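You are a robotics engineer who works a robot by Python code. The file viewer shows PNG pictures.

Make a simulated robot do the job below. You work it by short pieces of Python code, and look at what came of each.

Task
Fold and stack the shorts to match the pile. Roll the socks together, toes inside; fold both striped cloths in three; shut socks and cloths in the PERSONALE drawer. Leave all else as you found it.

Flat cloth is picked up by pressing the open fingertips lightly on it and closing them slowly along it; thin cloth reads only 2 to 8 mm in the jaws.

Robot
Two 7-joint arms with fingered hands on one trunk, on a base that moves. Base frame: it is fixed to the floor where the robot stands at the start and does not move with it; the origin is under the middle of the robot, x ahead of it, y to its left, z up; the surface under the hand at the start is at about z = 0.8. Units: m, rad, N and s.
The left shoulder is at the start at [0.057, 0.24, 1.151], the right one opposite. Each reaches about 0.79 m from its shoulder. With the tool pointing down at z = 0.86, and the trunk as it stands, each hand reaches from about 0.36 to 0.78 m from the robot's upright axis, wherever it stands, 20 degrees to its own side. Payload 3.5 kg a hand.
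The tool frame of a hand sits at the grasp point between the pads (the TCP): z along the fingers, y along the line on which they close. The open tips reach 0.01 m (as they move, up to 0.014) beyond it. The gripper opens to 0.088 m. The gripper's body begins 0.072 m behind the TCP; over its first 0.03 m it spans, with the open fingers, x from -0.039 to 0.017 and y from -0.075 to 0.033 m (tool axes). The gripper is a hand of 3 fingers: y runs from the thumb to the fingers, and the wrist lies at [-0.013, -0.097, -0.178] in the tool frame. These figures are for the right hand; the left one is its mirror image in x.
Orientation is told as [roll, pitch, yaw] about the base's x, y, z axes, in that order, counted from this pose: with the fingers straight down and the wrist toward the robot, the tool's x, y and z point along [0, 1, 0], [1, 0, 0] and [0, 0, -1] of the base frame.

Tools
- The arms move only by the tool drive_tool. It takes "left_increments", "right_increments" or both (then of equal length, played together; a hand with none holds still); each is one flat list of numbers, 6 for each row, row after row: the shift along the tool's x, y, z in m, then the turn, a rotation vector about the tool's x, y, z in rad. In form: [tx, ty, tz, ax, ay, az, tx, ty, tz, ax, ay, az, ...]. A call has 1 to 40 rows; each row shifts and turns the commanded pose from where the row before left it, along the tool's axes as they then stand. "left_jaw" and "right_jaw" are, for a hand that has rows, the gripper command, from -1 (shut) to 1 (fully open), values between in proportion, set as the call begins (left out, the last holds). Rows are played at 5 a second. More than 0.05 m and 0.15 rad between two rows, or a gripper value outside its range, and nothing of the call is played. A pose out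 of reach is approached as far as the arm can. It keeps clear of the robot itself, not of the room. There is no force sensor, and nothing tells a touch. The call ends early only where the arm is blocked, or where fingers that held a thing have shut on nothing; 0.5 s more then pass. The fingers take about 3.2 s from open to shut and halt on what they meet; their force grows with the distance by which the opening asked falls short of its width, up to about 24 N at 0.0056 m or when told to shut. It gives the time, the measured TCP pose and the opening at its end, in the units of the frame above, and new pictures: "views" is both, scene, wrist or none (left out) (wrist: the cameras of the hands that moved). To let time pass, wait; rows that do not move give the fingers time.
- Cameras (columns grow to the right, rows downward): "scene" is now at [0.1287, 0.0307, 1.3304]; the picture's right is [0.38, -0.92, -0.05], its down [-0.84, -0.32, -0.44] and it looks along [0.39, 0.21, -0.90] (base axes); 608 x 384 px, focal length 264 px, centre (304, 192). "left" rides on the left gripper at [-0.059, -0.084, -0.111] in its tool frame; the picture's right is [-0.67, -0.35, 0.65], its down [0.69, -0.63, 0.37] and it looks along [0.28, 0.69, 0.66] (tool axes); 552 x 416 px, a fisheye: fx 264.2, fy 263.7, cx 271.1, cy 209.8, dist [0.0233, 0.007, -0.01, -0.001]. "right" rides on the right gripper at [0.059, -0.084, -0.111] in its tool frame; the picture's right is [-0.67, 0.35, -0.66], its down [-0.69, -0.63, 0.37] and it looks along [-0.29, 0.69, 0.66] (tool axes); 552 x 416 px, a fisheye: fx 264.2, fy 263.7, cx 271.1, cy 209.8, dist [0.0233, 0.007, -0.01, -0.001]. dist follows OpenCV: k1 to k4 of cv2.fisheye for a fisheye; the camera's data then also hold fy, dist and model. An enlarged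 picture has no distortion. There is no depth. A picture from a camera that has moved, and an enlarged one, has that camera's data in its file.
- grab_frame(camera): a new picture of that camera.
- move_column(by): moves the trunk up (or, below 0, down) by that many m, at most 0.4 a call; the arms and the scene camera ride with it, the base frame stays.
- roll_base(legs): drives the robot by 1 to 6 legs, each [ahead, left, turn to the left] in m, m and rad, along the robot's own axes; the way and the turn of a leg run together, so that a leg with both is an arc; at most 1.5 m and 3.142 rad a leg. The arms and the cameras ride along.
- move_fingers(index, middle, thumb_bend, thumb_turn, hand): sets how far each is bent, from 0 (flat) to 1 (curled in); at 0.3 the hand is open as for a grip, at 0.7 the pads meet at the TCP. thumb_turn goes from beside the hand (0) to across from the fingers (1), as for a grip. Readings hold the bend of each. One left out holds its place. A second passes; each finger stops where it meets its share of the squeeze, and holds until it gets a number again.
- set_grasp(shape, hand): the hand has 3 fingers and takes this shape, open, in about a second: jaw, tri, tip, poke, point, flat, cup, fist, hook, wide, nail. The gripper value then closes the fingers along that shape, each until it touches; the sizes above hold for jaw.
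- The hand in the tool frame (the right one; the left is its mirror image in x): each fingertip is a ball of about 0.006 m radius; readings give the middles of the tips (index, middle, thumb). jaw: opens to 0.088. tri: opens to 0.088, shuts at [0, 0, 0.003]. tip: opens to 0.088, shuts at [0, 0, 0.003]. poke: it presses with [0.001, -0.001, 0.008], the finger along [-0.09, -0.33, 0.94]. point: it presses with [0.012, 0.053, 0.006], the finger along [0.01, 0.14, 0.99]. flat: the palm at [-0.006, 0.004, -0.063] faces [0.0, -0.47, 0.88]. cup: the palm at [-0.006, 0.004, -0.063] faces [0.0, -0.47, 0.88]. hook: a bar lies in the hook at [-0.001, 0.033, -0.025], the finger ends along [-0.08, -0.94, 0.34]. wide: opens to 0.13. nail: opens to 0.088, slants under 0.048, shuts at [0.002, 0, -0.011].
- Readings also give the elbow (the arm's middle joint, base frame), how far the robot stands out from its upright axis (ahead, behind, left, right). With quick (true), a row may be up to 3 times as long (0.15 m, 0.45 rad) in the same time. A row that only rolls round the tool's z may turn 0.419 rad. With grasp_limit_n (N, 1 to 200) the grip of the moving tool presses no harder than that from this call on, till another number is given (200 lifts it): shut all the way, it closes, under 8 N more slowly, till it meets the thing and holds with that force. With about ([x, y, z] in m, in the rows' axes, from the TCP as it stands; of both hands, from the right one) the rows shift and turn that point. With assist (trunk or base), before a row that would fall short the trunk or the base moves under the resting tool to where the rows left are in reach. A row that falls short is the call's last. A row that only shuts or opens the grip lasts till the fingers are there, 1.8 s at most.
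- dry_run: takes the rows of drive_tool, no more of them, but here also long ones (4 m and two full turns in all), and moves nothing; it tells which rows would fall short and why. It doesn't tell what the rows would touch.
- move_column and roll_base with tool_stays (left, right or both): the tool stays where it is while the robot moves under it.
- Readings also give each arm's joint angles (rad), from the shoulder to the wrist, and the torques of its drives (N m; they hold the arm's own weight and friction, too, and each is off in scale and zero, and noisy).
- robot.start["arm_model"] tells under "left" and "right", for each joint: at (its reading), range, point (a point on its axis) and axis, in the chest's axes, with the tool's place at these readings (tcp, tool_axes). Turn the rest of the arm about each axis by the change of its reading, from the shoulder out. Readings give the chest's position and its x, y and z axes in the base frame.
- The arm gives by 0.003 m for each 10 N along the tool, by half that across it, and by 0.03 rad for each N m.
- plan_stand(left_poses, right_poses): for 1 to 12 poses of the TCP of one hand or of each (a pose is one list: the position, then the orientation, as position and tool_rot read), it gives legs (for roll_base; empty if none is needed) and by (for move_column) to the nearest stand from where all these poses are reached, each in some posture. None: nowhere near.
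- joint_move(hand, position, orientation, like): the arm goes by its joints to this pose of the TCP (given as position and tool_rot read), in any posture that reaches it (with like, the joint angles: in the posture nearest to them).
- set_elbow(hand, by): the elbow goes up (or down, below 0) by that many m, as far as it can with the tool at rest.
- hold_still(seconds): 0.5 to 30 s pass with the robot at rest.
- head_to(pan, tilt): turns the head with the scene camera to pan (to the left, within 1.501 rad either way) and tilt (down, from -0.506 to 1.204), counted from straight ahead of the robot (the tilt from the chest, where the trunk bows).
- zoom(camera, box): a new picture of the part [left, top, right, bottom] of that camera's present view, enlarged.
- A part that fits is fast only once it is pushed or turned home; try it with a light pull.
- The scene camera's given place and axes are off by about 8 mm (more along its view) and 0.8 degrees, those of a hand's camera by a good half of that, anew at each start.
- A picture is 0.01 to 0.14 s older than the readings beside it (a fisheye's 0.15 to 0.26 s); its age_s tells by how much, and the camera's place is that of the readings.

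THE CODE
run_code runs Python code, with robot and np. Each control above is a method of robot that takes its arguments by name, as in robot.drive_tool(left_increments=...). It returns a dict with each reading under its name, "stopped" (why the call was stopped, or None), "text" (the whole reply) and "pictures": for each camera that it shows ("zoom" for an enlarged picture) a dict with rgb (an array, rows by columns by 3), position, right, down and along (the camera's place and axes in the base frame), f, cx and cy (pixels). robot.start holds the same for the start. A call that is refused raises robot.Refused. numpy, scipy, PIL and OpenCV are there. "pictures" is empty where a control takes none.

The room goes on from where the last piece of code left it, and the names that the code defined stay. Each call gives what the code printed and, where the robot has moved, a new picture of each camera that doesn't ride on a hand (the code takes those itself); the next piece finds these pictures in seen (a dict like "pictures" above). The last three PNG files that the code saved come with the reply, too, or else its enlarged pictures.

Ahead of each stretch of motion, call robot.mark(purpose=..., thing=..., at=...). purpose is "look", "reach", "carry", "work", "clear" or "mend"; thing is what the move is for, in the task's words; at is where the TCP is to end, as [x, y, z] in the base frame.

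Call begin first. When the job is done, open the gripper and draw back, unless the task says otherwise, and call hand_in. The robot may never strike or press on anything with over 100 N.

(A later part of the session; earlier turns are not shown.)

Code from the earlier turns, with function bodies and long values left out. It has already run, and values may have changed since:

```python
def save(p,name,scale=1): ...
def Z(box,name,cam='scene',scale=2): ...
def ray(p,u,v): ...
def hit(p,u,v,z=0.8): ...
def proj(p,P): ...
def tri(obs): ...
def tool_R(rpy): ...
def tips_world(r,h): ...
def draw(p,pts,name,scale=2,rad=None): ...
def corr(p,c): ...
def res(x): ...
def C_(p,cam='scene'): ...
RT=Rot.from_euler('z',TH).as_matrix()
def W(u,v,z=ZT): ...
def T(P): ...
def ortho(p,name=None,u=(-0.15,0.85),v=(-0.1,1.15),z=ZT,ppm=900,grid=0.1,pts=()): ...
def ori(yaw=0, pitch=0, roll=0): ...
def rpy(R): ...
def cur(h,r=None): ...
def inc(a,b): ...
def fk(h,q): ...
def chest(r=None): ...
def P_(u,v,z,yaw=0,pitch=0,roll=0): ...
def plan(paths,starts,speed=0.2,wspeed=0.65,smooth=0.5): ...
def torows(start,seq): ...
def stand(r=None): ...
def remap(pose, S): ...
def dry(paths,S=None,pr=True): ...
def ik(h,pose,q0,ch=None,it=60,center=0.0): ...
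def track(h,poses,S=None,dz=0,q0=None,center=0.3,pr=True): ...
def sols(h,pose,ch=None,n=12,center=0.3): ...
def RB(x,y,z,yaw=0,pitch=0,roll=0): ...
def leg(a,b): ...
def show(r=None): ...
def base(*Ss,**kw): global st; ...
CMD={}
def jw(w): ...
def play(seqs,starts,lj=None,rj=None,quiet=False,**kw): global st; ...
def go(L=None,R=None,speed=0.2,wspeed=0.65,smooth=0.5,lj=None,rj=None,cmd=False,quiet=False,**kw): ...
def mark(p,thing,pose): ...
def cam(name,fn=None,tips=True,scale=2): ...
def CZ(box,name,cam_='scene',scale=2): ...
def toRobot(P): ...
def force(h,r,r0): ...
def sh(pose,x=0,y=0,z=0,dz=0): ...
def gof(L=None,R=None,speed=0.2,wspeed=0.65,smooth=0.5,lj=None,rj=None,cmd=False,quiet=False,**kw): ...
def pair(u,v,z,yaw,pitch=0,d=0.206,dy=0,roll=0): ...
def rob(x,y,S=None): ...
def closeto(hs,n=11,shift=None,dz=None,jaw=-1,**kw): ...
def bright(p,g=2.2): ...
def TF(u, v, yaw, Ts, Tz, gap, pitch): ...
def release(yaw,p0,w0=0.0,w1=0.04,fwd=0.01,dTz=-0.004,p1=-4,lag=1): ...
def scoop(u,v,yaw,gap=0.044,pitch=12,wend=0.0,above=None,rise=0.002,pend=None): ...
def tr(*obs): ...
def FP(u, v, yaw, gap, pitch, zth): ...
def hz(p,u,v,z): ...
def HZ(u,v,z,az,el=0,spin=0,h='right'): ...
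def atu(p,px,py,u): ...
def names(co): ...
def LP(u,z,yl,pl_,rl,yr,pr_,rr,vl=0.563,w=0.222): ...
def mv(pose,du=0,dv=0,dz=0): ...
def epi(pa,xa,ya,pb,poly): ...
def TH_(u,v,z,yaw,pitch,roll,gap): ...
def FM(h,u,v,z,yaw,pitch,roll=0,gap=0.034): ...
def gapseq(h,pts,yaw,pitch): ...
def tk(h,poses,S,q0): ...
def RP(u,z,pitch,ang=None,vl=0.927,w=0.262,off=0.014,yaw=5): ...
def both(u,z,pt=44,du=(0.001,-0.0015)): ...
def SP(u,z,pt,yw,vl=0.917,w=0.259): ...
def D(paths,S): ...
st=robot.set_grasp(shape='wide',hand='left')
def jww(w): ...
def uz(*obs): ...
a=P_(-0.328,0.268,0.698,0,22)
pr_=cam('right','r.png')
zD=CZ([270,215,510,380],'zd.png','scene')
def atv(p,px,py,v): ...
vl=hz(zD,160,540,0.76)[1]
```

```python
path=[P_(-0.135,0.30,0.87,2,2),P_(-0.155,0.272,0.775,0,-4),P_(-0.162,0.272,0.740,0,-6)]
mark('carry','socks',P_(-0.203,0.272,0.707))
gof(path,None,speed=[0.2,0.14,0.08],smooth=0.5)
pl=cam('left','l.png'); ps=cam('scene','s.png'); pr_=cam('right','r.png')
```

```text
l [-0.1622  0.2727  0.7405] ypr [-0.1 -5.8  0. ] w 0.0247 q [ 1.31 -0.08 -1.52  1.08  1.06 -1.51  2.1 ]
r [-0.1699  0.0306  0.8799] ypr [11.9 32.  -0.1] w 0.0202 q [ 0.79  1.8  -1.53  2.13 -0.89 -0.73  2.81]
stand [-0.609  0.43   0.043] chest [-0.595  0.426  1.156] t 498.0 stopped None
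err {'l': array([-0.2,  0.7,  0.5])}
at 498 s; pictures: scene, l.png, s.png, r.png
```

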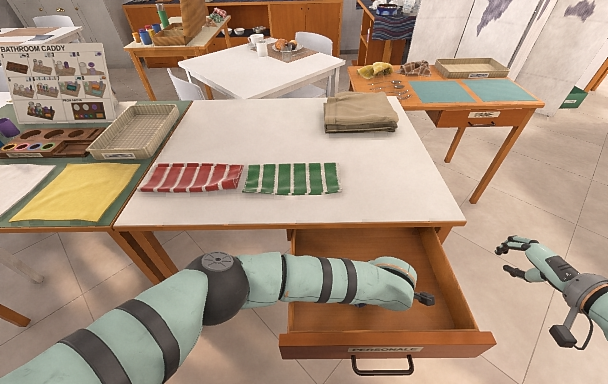

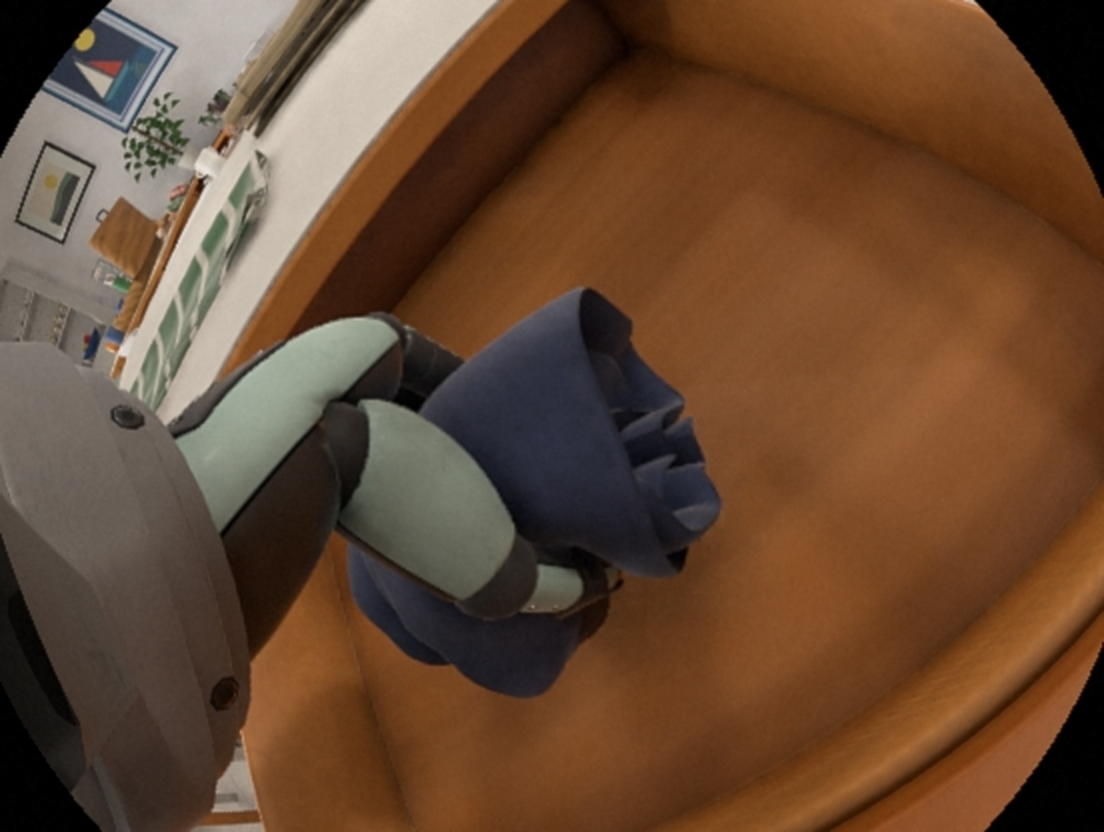

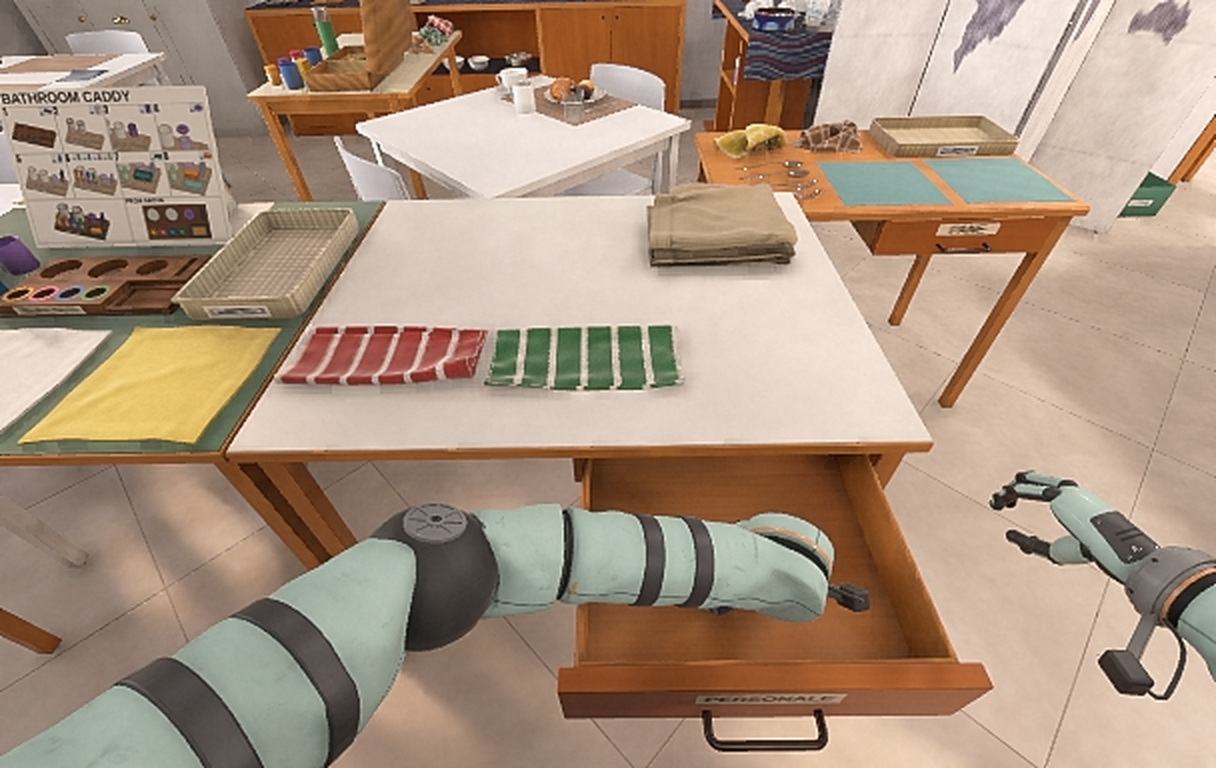

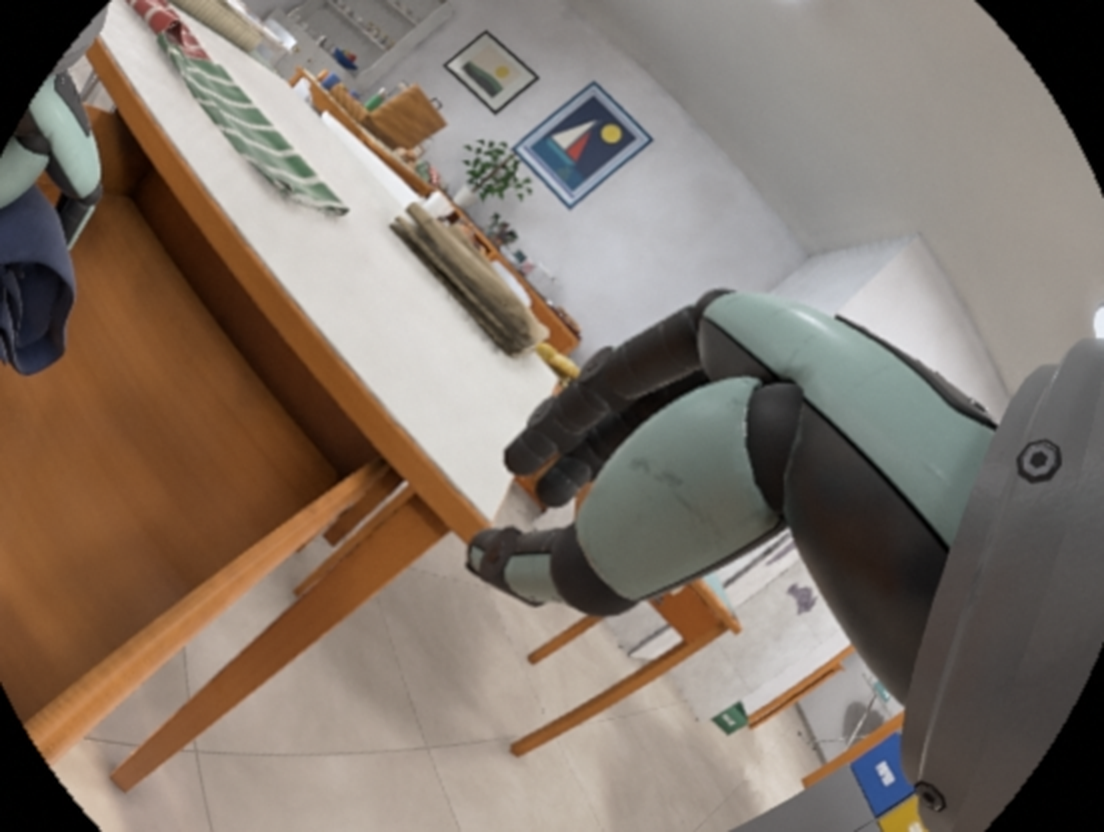

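```python
fl=[atv(pl,x,y,0.082) for x,y in [(640,50),(830,112),(1000,200)]]; print(fl,[atv(pl,x,y,0.459) for x,y in [(355,640),(400,790)]])
print('front wall top',hz(pl,900,688,0.77),hz(pl,1050,545,0.77))
path=[P_(-0.180,0.272,0.719,0,-8),P_(-0.205,0.272,0.707,0,-10)]
gof(path,None,speed=0.05,smooth=0.4,cmd=True)
pl=cam('left','l.png'); print([T(x).round(4) for x in tips_world(st,'left')])
```

```text
[array([0.088, 0.082, 0.681]), array([-0.076,  0.082,  0.681]), array([-0.168,  0.082,  0.681])] [array([-0.101,  0.459,  0.687]), array([-0.194,  0.459,  0.689])]
front wall top [-0.249  0.225  0.77 ] [-0.248  0.192  0.77 ]
l [-0.2048  0.2727  0.7072] ypr [  0.  -10.    0.2] w 0.0247 q [ 1.23 -0.1  -1.55  1.09  1.05 -1.52  2.13]
r [-0.1699  0.0306  0.8799] ypr [11.9 32.  -0.1] w 0.0202 q [ 0.79  1.8  -1.53  2.13 -0.89 -0.72  2.81]
stand [-0.609  0.43   0.043] chest [-0.595  0.426  1.156] t 499.9 stopped None
err {'l': array([0.2, 0.7, 0.2])}
[array([-0.1906,  0.2679,  0.7006]), array([-0.1906,  0.2819,  0.7018]), array([-0.229 ,  0.2729,  0.7093])]
at 500 s; pictures: scene, l.png
```

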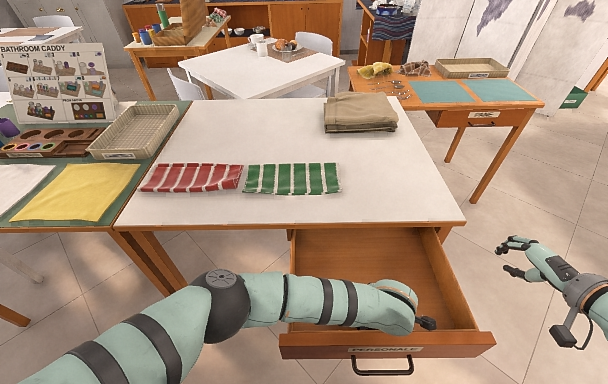

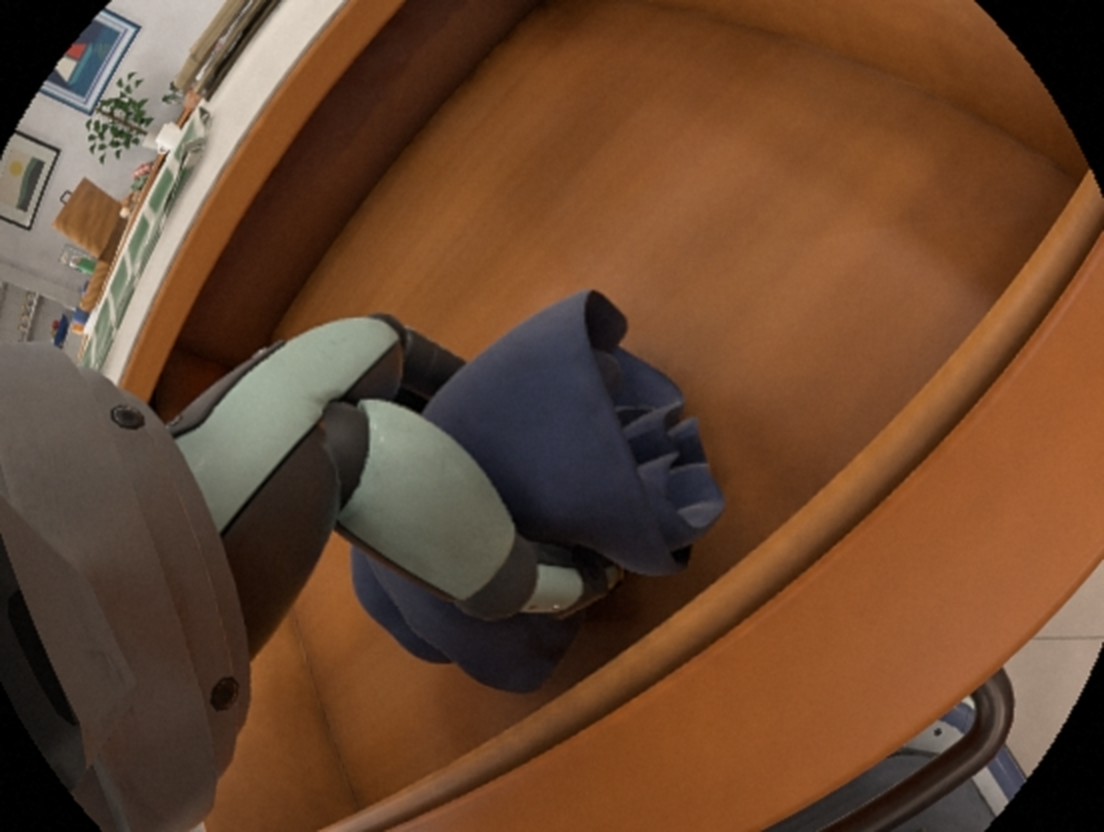

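```python
print('inner wall edge',uz((pl,800,508),(zD,600,535)),'plate back edge',uz((pl,800,572),(zD,600,548)),'plate front',uz((pl,900,770),(zD,600,607)))
print([atv(pl,x,y,0.082) for x,y in [(700,15),(900,80),(1060,165)]],[atv(pl,x,y,0.459) for x,y in [(296,620),(352,790)]])
print('back junction',uz((pl,400,155),(pr_,240,345)))
```

```text
inner wall edge [-0.2566  0.7549] plate back edge [-0.2646  0.7629] plate front [-0.291   0.7732]
[array([-0.051,  0.082,  0.68 ]), array([-0.168,  0.082,  0.683]), array([-0.235,  0.082,  0.686])] [array([-0.134,  0.459,  0.686]), array([-0.234,  0.459,  0.686])]
back junction [0.1358 0.6657]
at 500 s; pictures: none, as the robot has not moved
```

```python
a=P_(-0.207,0.272,0.701,0,-10)
play({'left':[mv(a,0,0,0.003),a]},dict(CMD),quiet=True)
mark('clear','socks',P_(-0.185,0.275,0.80))
us=[-0.207,-0.207,-0.207,-0.206,-0.204,-0.202,-0.200,-0.198,-0.196,-0.194,-0.193,-0.193]
play({'left':[P_(u,0.272,0.701+0.003*i/11,0,-10-2*i/11) for i,u in enumerate(us)]},dict(CMD),lj=jww(0.09))
pl=cam('left','l.png'); print([T(x).round(4) for x in tips_world(st,'left')])
```

```text
l [-0.192   0.2722  0.7054] ypr [ -0.1 -11.5   0.3] w 0.089 q [ 1.24 -0.12 -1.53  1.01  1.07 -1.46  2.04]
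r [-0.1701  0.0309  0.8797] ypr [11.9 32.  -0.1] w 0.0202 q [ 0.79  1.8  -1.53  2.13 -0.89 -0.72  2.81]
stand [-0.609  0.43   0.043] chest [-0.596  0.426  1.156] t 504.4 stopped None
err {'l': array([1. , 0.2, 1.4])}
[array([-0.1433,  0.2669,  0.694 ]), array([-0.1436,  0.2812,  0.6934]), array([-0.2421,  0.2718,  0.7145])]
at 504 s; pictures: scene, l.png
```

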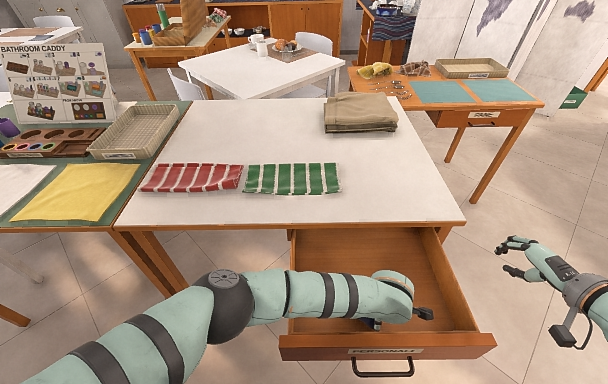

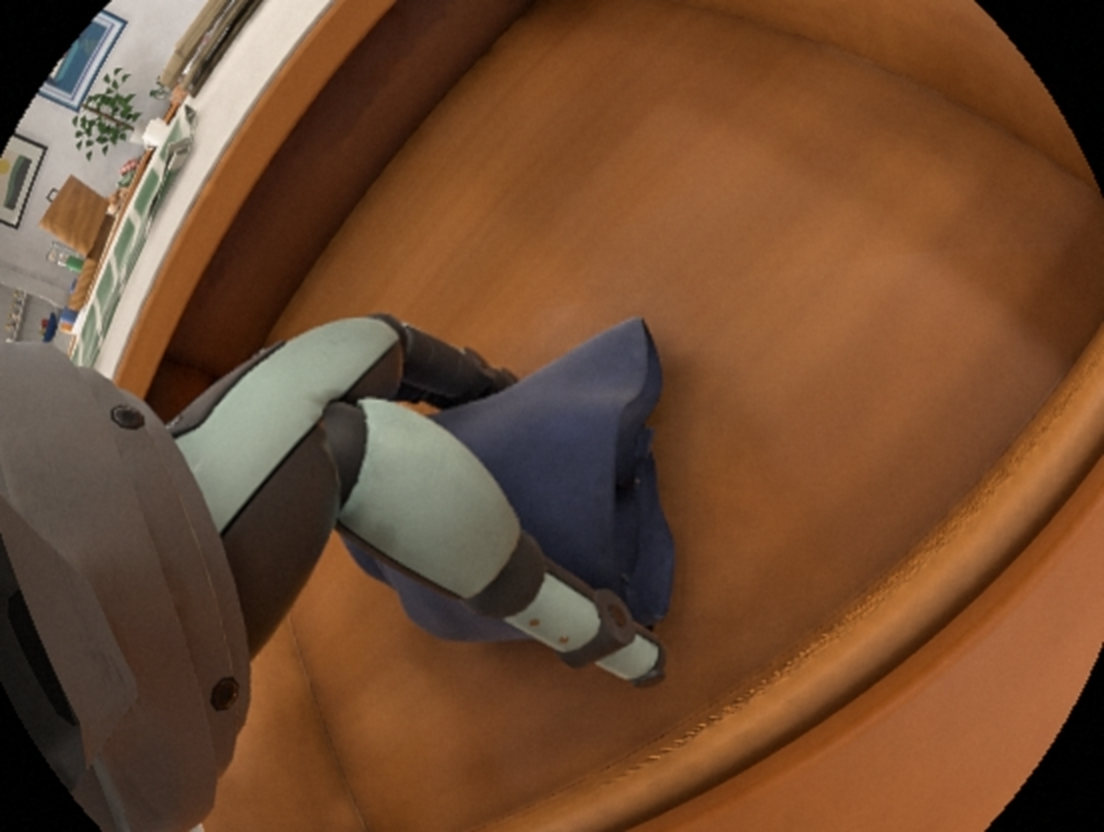

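```python
zl=CZ([200,140,360,350],'zl.png','left'); zD2=CZ([330,290,430,345],'zd.png','scene')
print('near bottom',hz(pl,660,624,0.69),hz(pl,450,640,0.69),hz(pl,450,640,0.70),'far',[hz(pl,642,320,z) for z in (0.71,0.72,0.73,0.74)],hz(pl,655,430,0.69))
```

```text
near bottom [-0.233  0.273  0.69 ] [-0.193  0.348  0.69 ] [-0.197  0.338  0.7  ] far [array([-0.168,  0.218,  0.71 ]), array([-0.175,  0.217,  0.72 ]), array([-0.182,  0.217,  0.73 ]), array([-0.189,  0.217,  0.74 ])] [-0.186  0.239  0.69 ]
at 504 s; pictures: zl.png, zd.png
```

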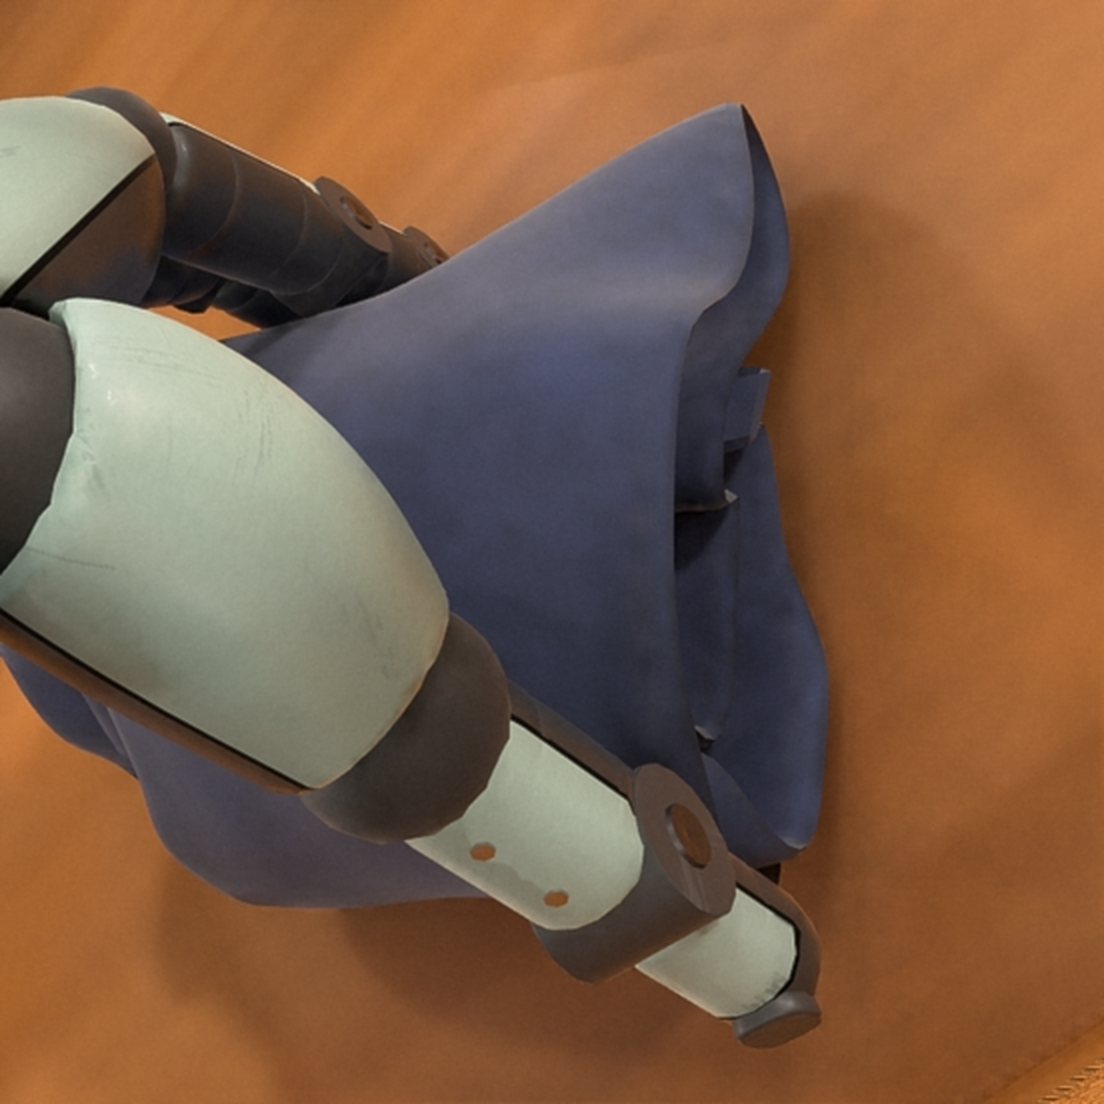

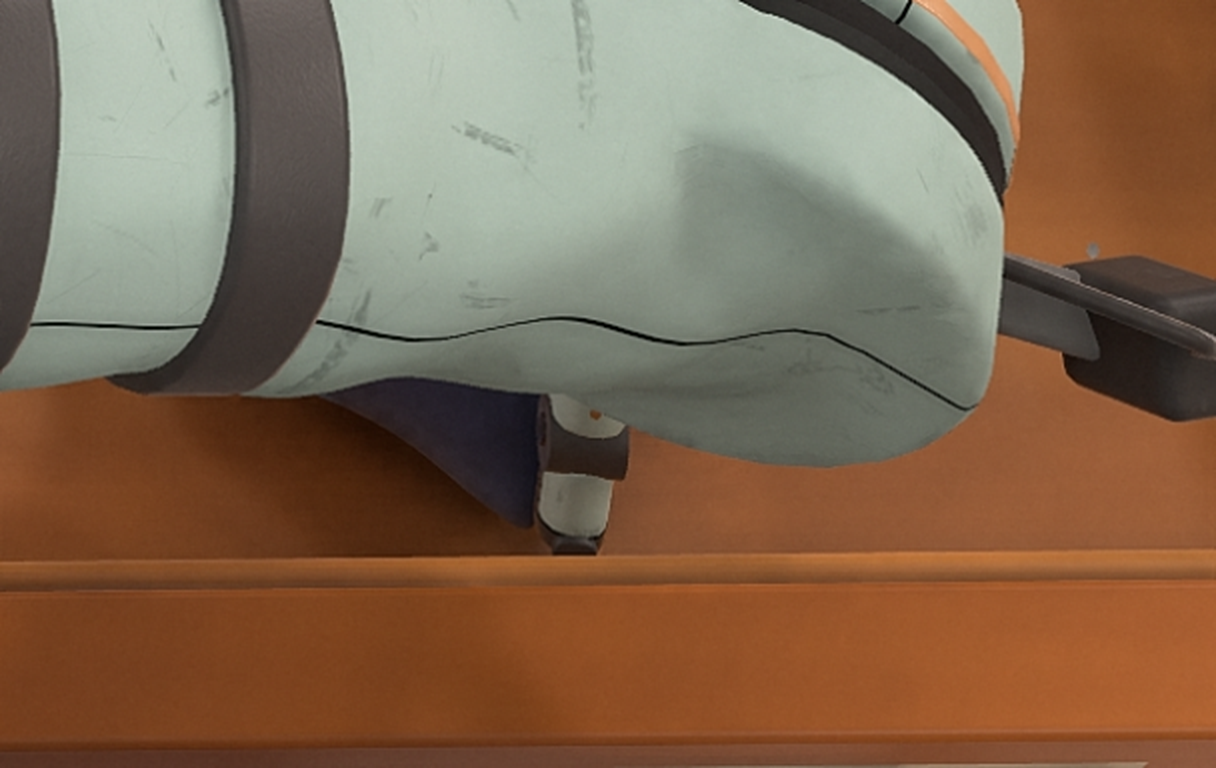

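```python
gof([P_(-0.178,0.270,0.722,0,-10),P_(-0.172,0.270,0.76,0,-6),P_(-0.165,0.29,0.81,0,0)],None,speed=[0.04,0.07,0.12],lj=jww(0.105),cmd=True,smooth=0.4)
pl=cam('left','l.png'); zD2=CZ([300,250,460,345],'zd.png','scene')
```

```text
l [-0.1641  0.2909  0.8103] ypr [-0.1 -0.  -0.2] w 0.1018 q [ 1.39  0.07 -1.48  1.42  1.12 -1.77  2.3 ]
r [-0.1699  0.0307  0.8794] ypr [11.9 32.  -0.1] w 0.0202 q [ 0.79  1.8  -1.53  2.13 -0.89 -0.73  2.81]
stand [-0.609  0.43   0.043] chest [-0.595  0.426  1.156] t 507.0 stopped None
err {'l': array([0.9, 0.9, 0.3])}
at 507 s; pictures: scene, l.png, zd.png
```

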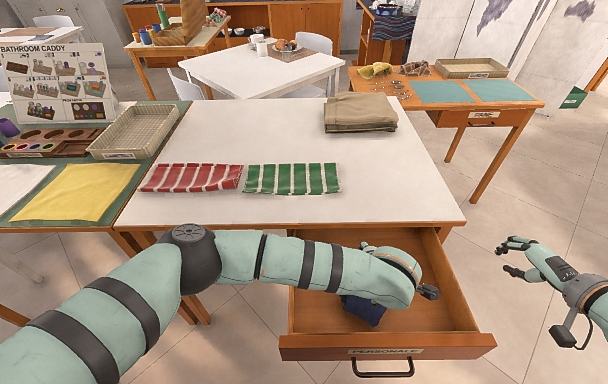

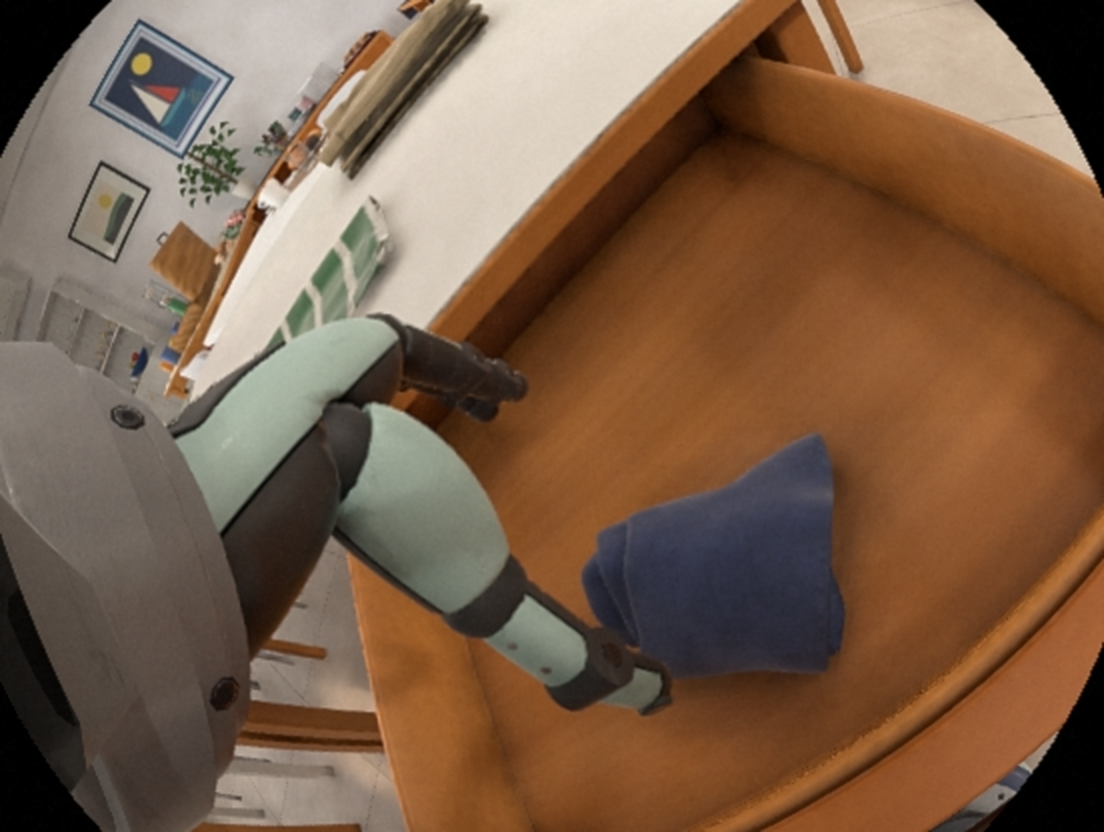

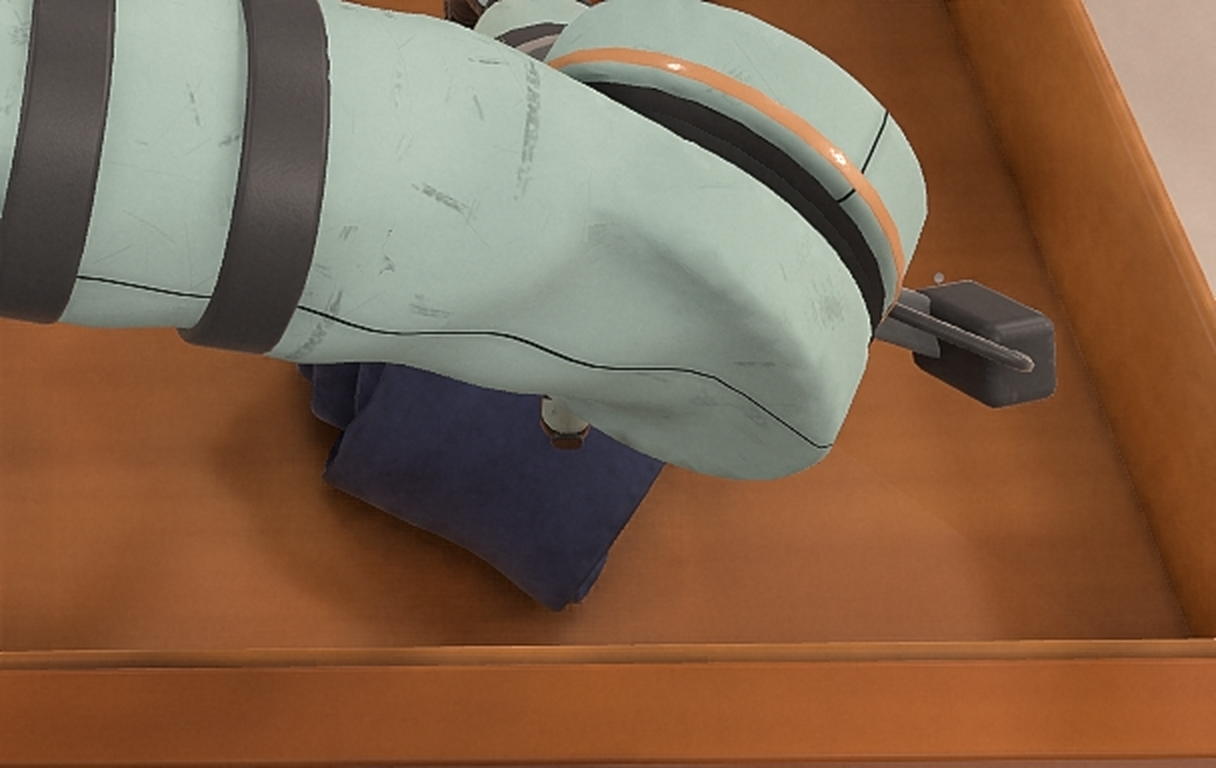

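```python
print('far-right',tr((zl,738,105),(pl,820,437)),'near-right',tr((zD2,558,610),(pl,825,671)),'near-left',tr((zD2,324,476),(pl,665,680)))
for z in (0.71,0.725,0.735): print(z,[hz(pl,x,y,z)[:2] for x,y in [(583,575),(600,533),(630,517),(680,497),(730,485),(770,460)]])
print('left end',hz(zD2,300,372,0.725),hz(zD2,312,412,0.715))
```

```text
far-right (array([-0.139,  0.217,  0.671]), array([0.0024, 0.0024])) near-right (array([-0.232,  0.276,  0.7  ]), array([0.0009, 0.0009])) near-left (array([-0.191,  0.342,  0.695]), array([0.0009, 0.0009]))
0.71 [array([-0.127,  0.348]), array([-0.114,  0.328]), array([-0.119,  0.31 ]), array([-0.129,  0.283]), array([-0.142,  0.261]), array([-0.147,  0.24 ])]
0.725 [array([-0.135,  0.34 ]), array([-0.124,  0.321]), array([-0.128,  0.304]), array([-0.138,  0.28 ]), array([-0.15 ,  0.259]), array([-0.154,  0.24 ])]
0.735 [array([-0.141,  0.334]), array([-0.13 ,  0.317]), array([-0.134,  0.301]), array([-0.143,  0.277]), array([-0.155,  0.258]), array([-0.159,  0.239])]
left end [-0.169  0.35   0.725] [-0.178  0.346  0.715]
at 507 s; pictures: none, as the robot has not moved
```

```python
mark('mend','socks',P_(-0.160,0.305,0.703))
gof([P_(-0.105,0.303,0.80,0,-6),P_(-0.088,0.305,0.755,0,-14),P_(-0.088,0.305,0.704,0,-18)],None,speed=[0.05,0.045,0.05],lj=jww(0.004),cmd=True,smooth=0.4)
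pl0=cam('left','l0.png')
if st['left_grip_width']<0.012:
    gof([P_(-0.160,0.303,0.703,0,-18)],None,speed=0.05,cmd=True,smooth=0.4)
pl=cam('left','l.png')
```

```text
NOT RUN (19 rows): left hand would fall short: row 17, 18 (row 17: the arm would meet the robot's body; short by 0.004 m and 0.0 rad; the last pose is in reach with the trunk moved by -0.1 m; with assist the robot looks for a place from which the rows are in reach)
Traceback (most recent call last):
  File "code220", line 2, in <module>
    gof([P_(-0.105,0.303,0.80,0,-6),P_(-0.088,0.305,0.755,0,-14),P_(-0.088,0.305,0.704,0,-18)],None,speed=[0.05,0.045,0.05],lj=jww(0.004),cmd=True,smooth=0.4)
    ~~~^^^^^^^^^^^^^^^^^^^^^^^^^^^^^^^^^^^^^^^^^^^^^^^^^^^^^^^^^^^^^^^^^^^^^^^^^^^^^^^^^^^^^^^^^^^^^^^^^^^^^^^^^^^^^^^^^^^^^^^^^^^^^^^^^^^^^^^^^^^^^^^^^^^^^^^
  File "code34", line 10, in gof
    if 'every row' not in t: print('NOT RUN (%d rows):'%n,t); raise SystemExit
                                                              ^^^^^^^^^^^^^^^^
SystemExit
at 507 s; pictures: scene
```

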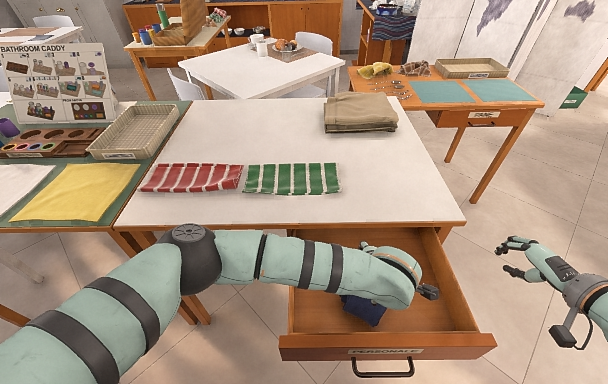

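```python
gof([P_(-0.105,0.300,0.80,-6,-3),P_(-0.090,0.300,0.755,-12,-7),P_(-0.090,0.300,0.703,-16,-10)],None,speed=[0.05,0.045,0.05],lj=jww(0.004),cmd=True,smooth=0.4)
pl0=cam('left','l0.png')
if st['left_grip_width']<0.012:
    gof([P_(-0.158,0.303,0.702,-6,-12)],None,speed=0.05,cmd=True,smooth=0.4)
pl=cam('left','l.png')
```

```text
l [-0.0889  0.3006  0.7023] ypr [-15.8  -9.7   0.2] w 0.0026 q [ 1.28 -0.12 -1.46  0.63  1.09 -1.01  1.29]
r [-0.1699  0.0308  0.8796] ypr [11.9 32.  -0.1] w 0.0202 q [ 0.79  1.8  -1.53  2.13 -0.89 -0.73  2.81]
stand [-0.609  0.43   0.043] chest [-0.595  0.426  1.156] t 511.2 stopped None
err {'l': array([ 1.1,  0.6, -0.7])}
l [-0.1572  0.3039  0.7017] ypr [ -5.8 -11.9  -0.1] w 0.0026 q [ 1.24 -0.01 -1.52  1.04  1.06 -1.32  1.83]
r [-0.1699  0.0308  0.8795] ypr [11.9 32.  -0.1] w 0.0202 q [ 0.79  1.8  -1.53  2.13 -0.89 -0.73  2.81]
stand [-0.609  0.43   0.043] chest [-0.595  0.426  1.156] t 513.4 stopped None
err {'l': array([ 0.8,  0.9, -0.3])}
at 514 s; pictures: scene, l0.png, l.png
```

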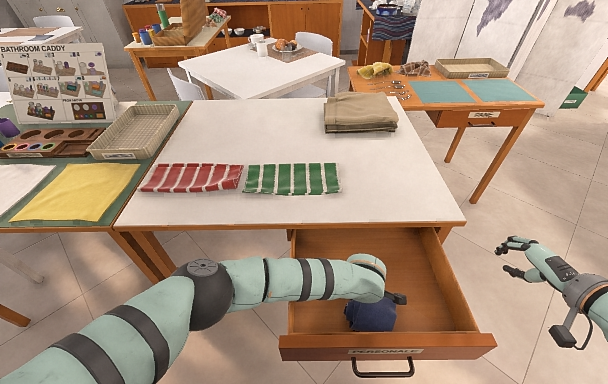

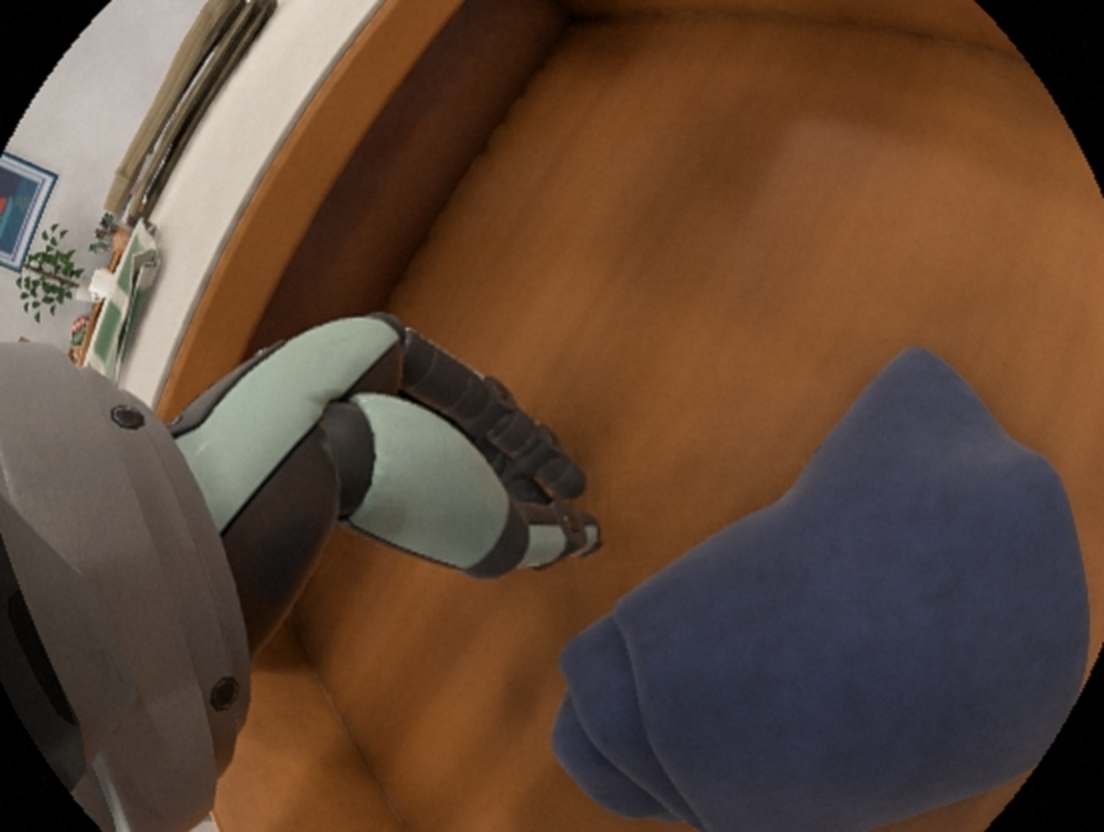

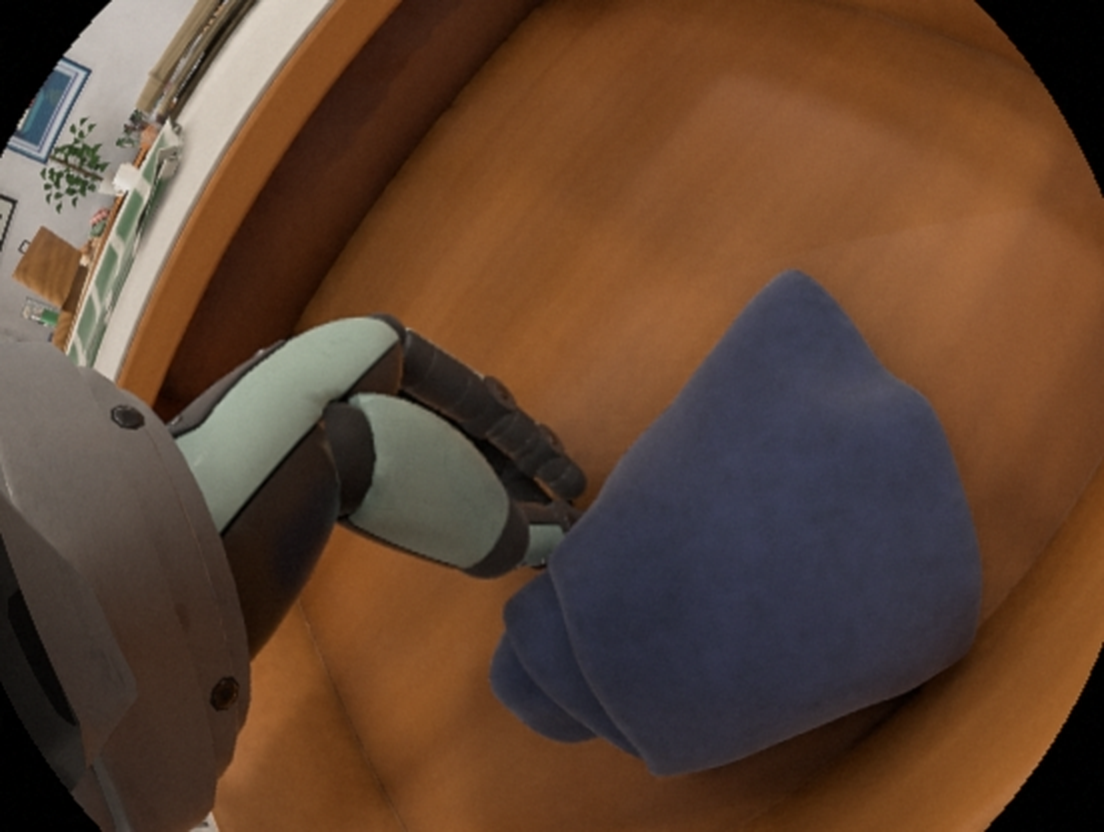

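```python
g=0.024
Lg=TH_(0.085,0.598,0.812,-8,28,0,g); Rg=TH_(0.085,0.342,0.812,8,28,0,g)
L=[P_(-0.138,0.303,0.708,-6,-10),P_(-0.125,0.32,0.80,-6,2),P_(-0.06,0.45,0.87,-7,16),mv(Lg,-0.02,0,0.03),Lg]
R=[P_(-0.165,0.035,0.88,12,32),P_(-0.14,0.06,0.882,12,32),P_(-0.06,0.17,0.88,10,30),mv(Rg,-0.02,0,0.03),Rg]
mark('reach','green striped cloth',Rg)
gof(L,R,speed=[0.06,0.16,0.22,0.22,0.08],lj=jww(g),rj=jw(g),cmd=True,smooth=0.5)
print(st['left_fingertips'],st['right_fingertips'])
zl=CZ([225,170,385,330],'zl.png','left'); zr=CZ([165,170,325,330],'zr.png','right'); zD2=CZ([310,270,440,345],'zd.png','scene')
```

```text
l [0.0988 0.5967 0.8226] ypr [-7.7 27.9  0. ] w 0.0252 q [ 1.26  0.72 -1.52  1.18  0.12 -0.64  1.95]
r [0.0994 0.345  0.8229] ypr [ 8.2 28.1 -0.1] w 0.024 q [ 1.36  0.54 -1.63  1.1   0.22 -0.76  2.04]
stand [-0.609  0.43   0.043] chest [-0.593  0.429  1.155] t 518.6 stopped None
err {'l': array([-0.5,  0.7, -0.5]), 'r': array([ 0.1,  0.9, -0.2])}
[[-0.0041, 0.0184, 0.0031], [0.0085, 0.0176, 0.0033], [-0.0008, -0.019, 0.0016]] [[0.0048, 0.0176, 0.0032], [-0.0104, 0.0172, 0.0045], [0.0005, -0.0186, 0.002]]
at 519 s; pictures: scene, zl.png, zr.png, zd.png
```

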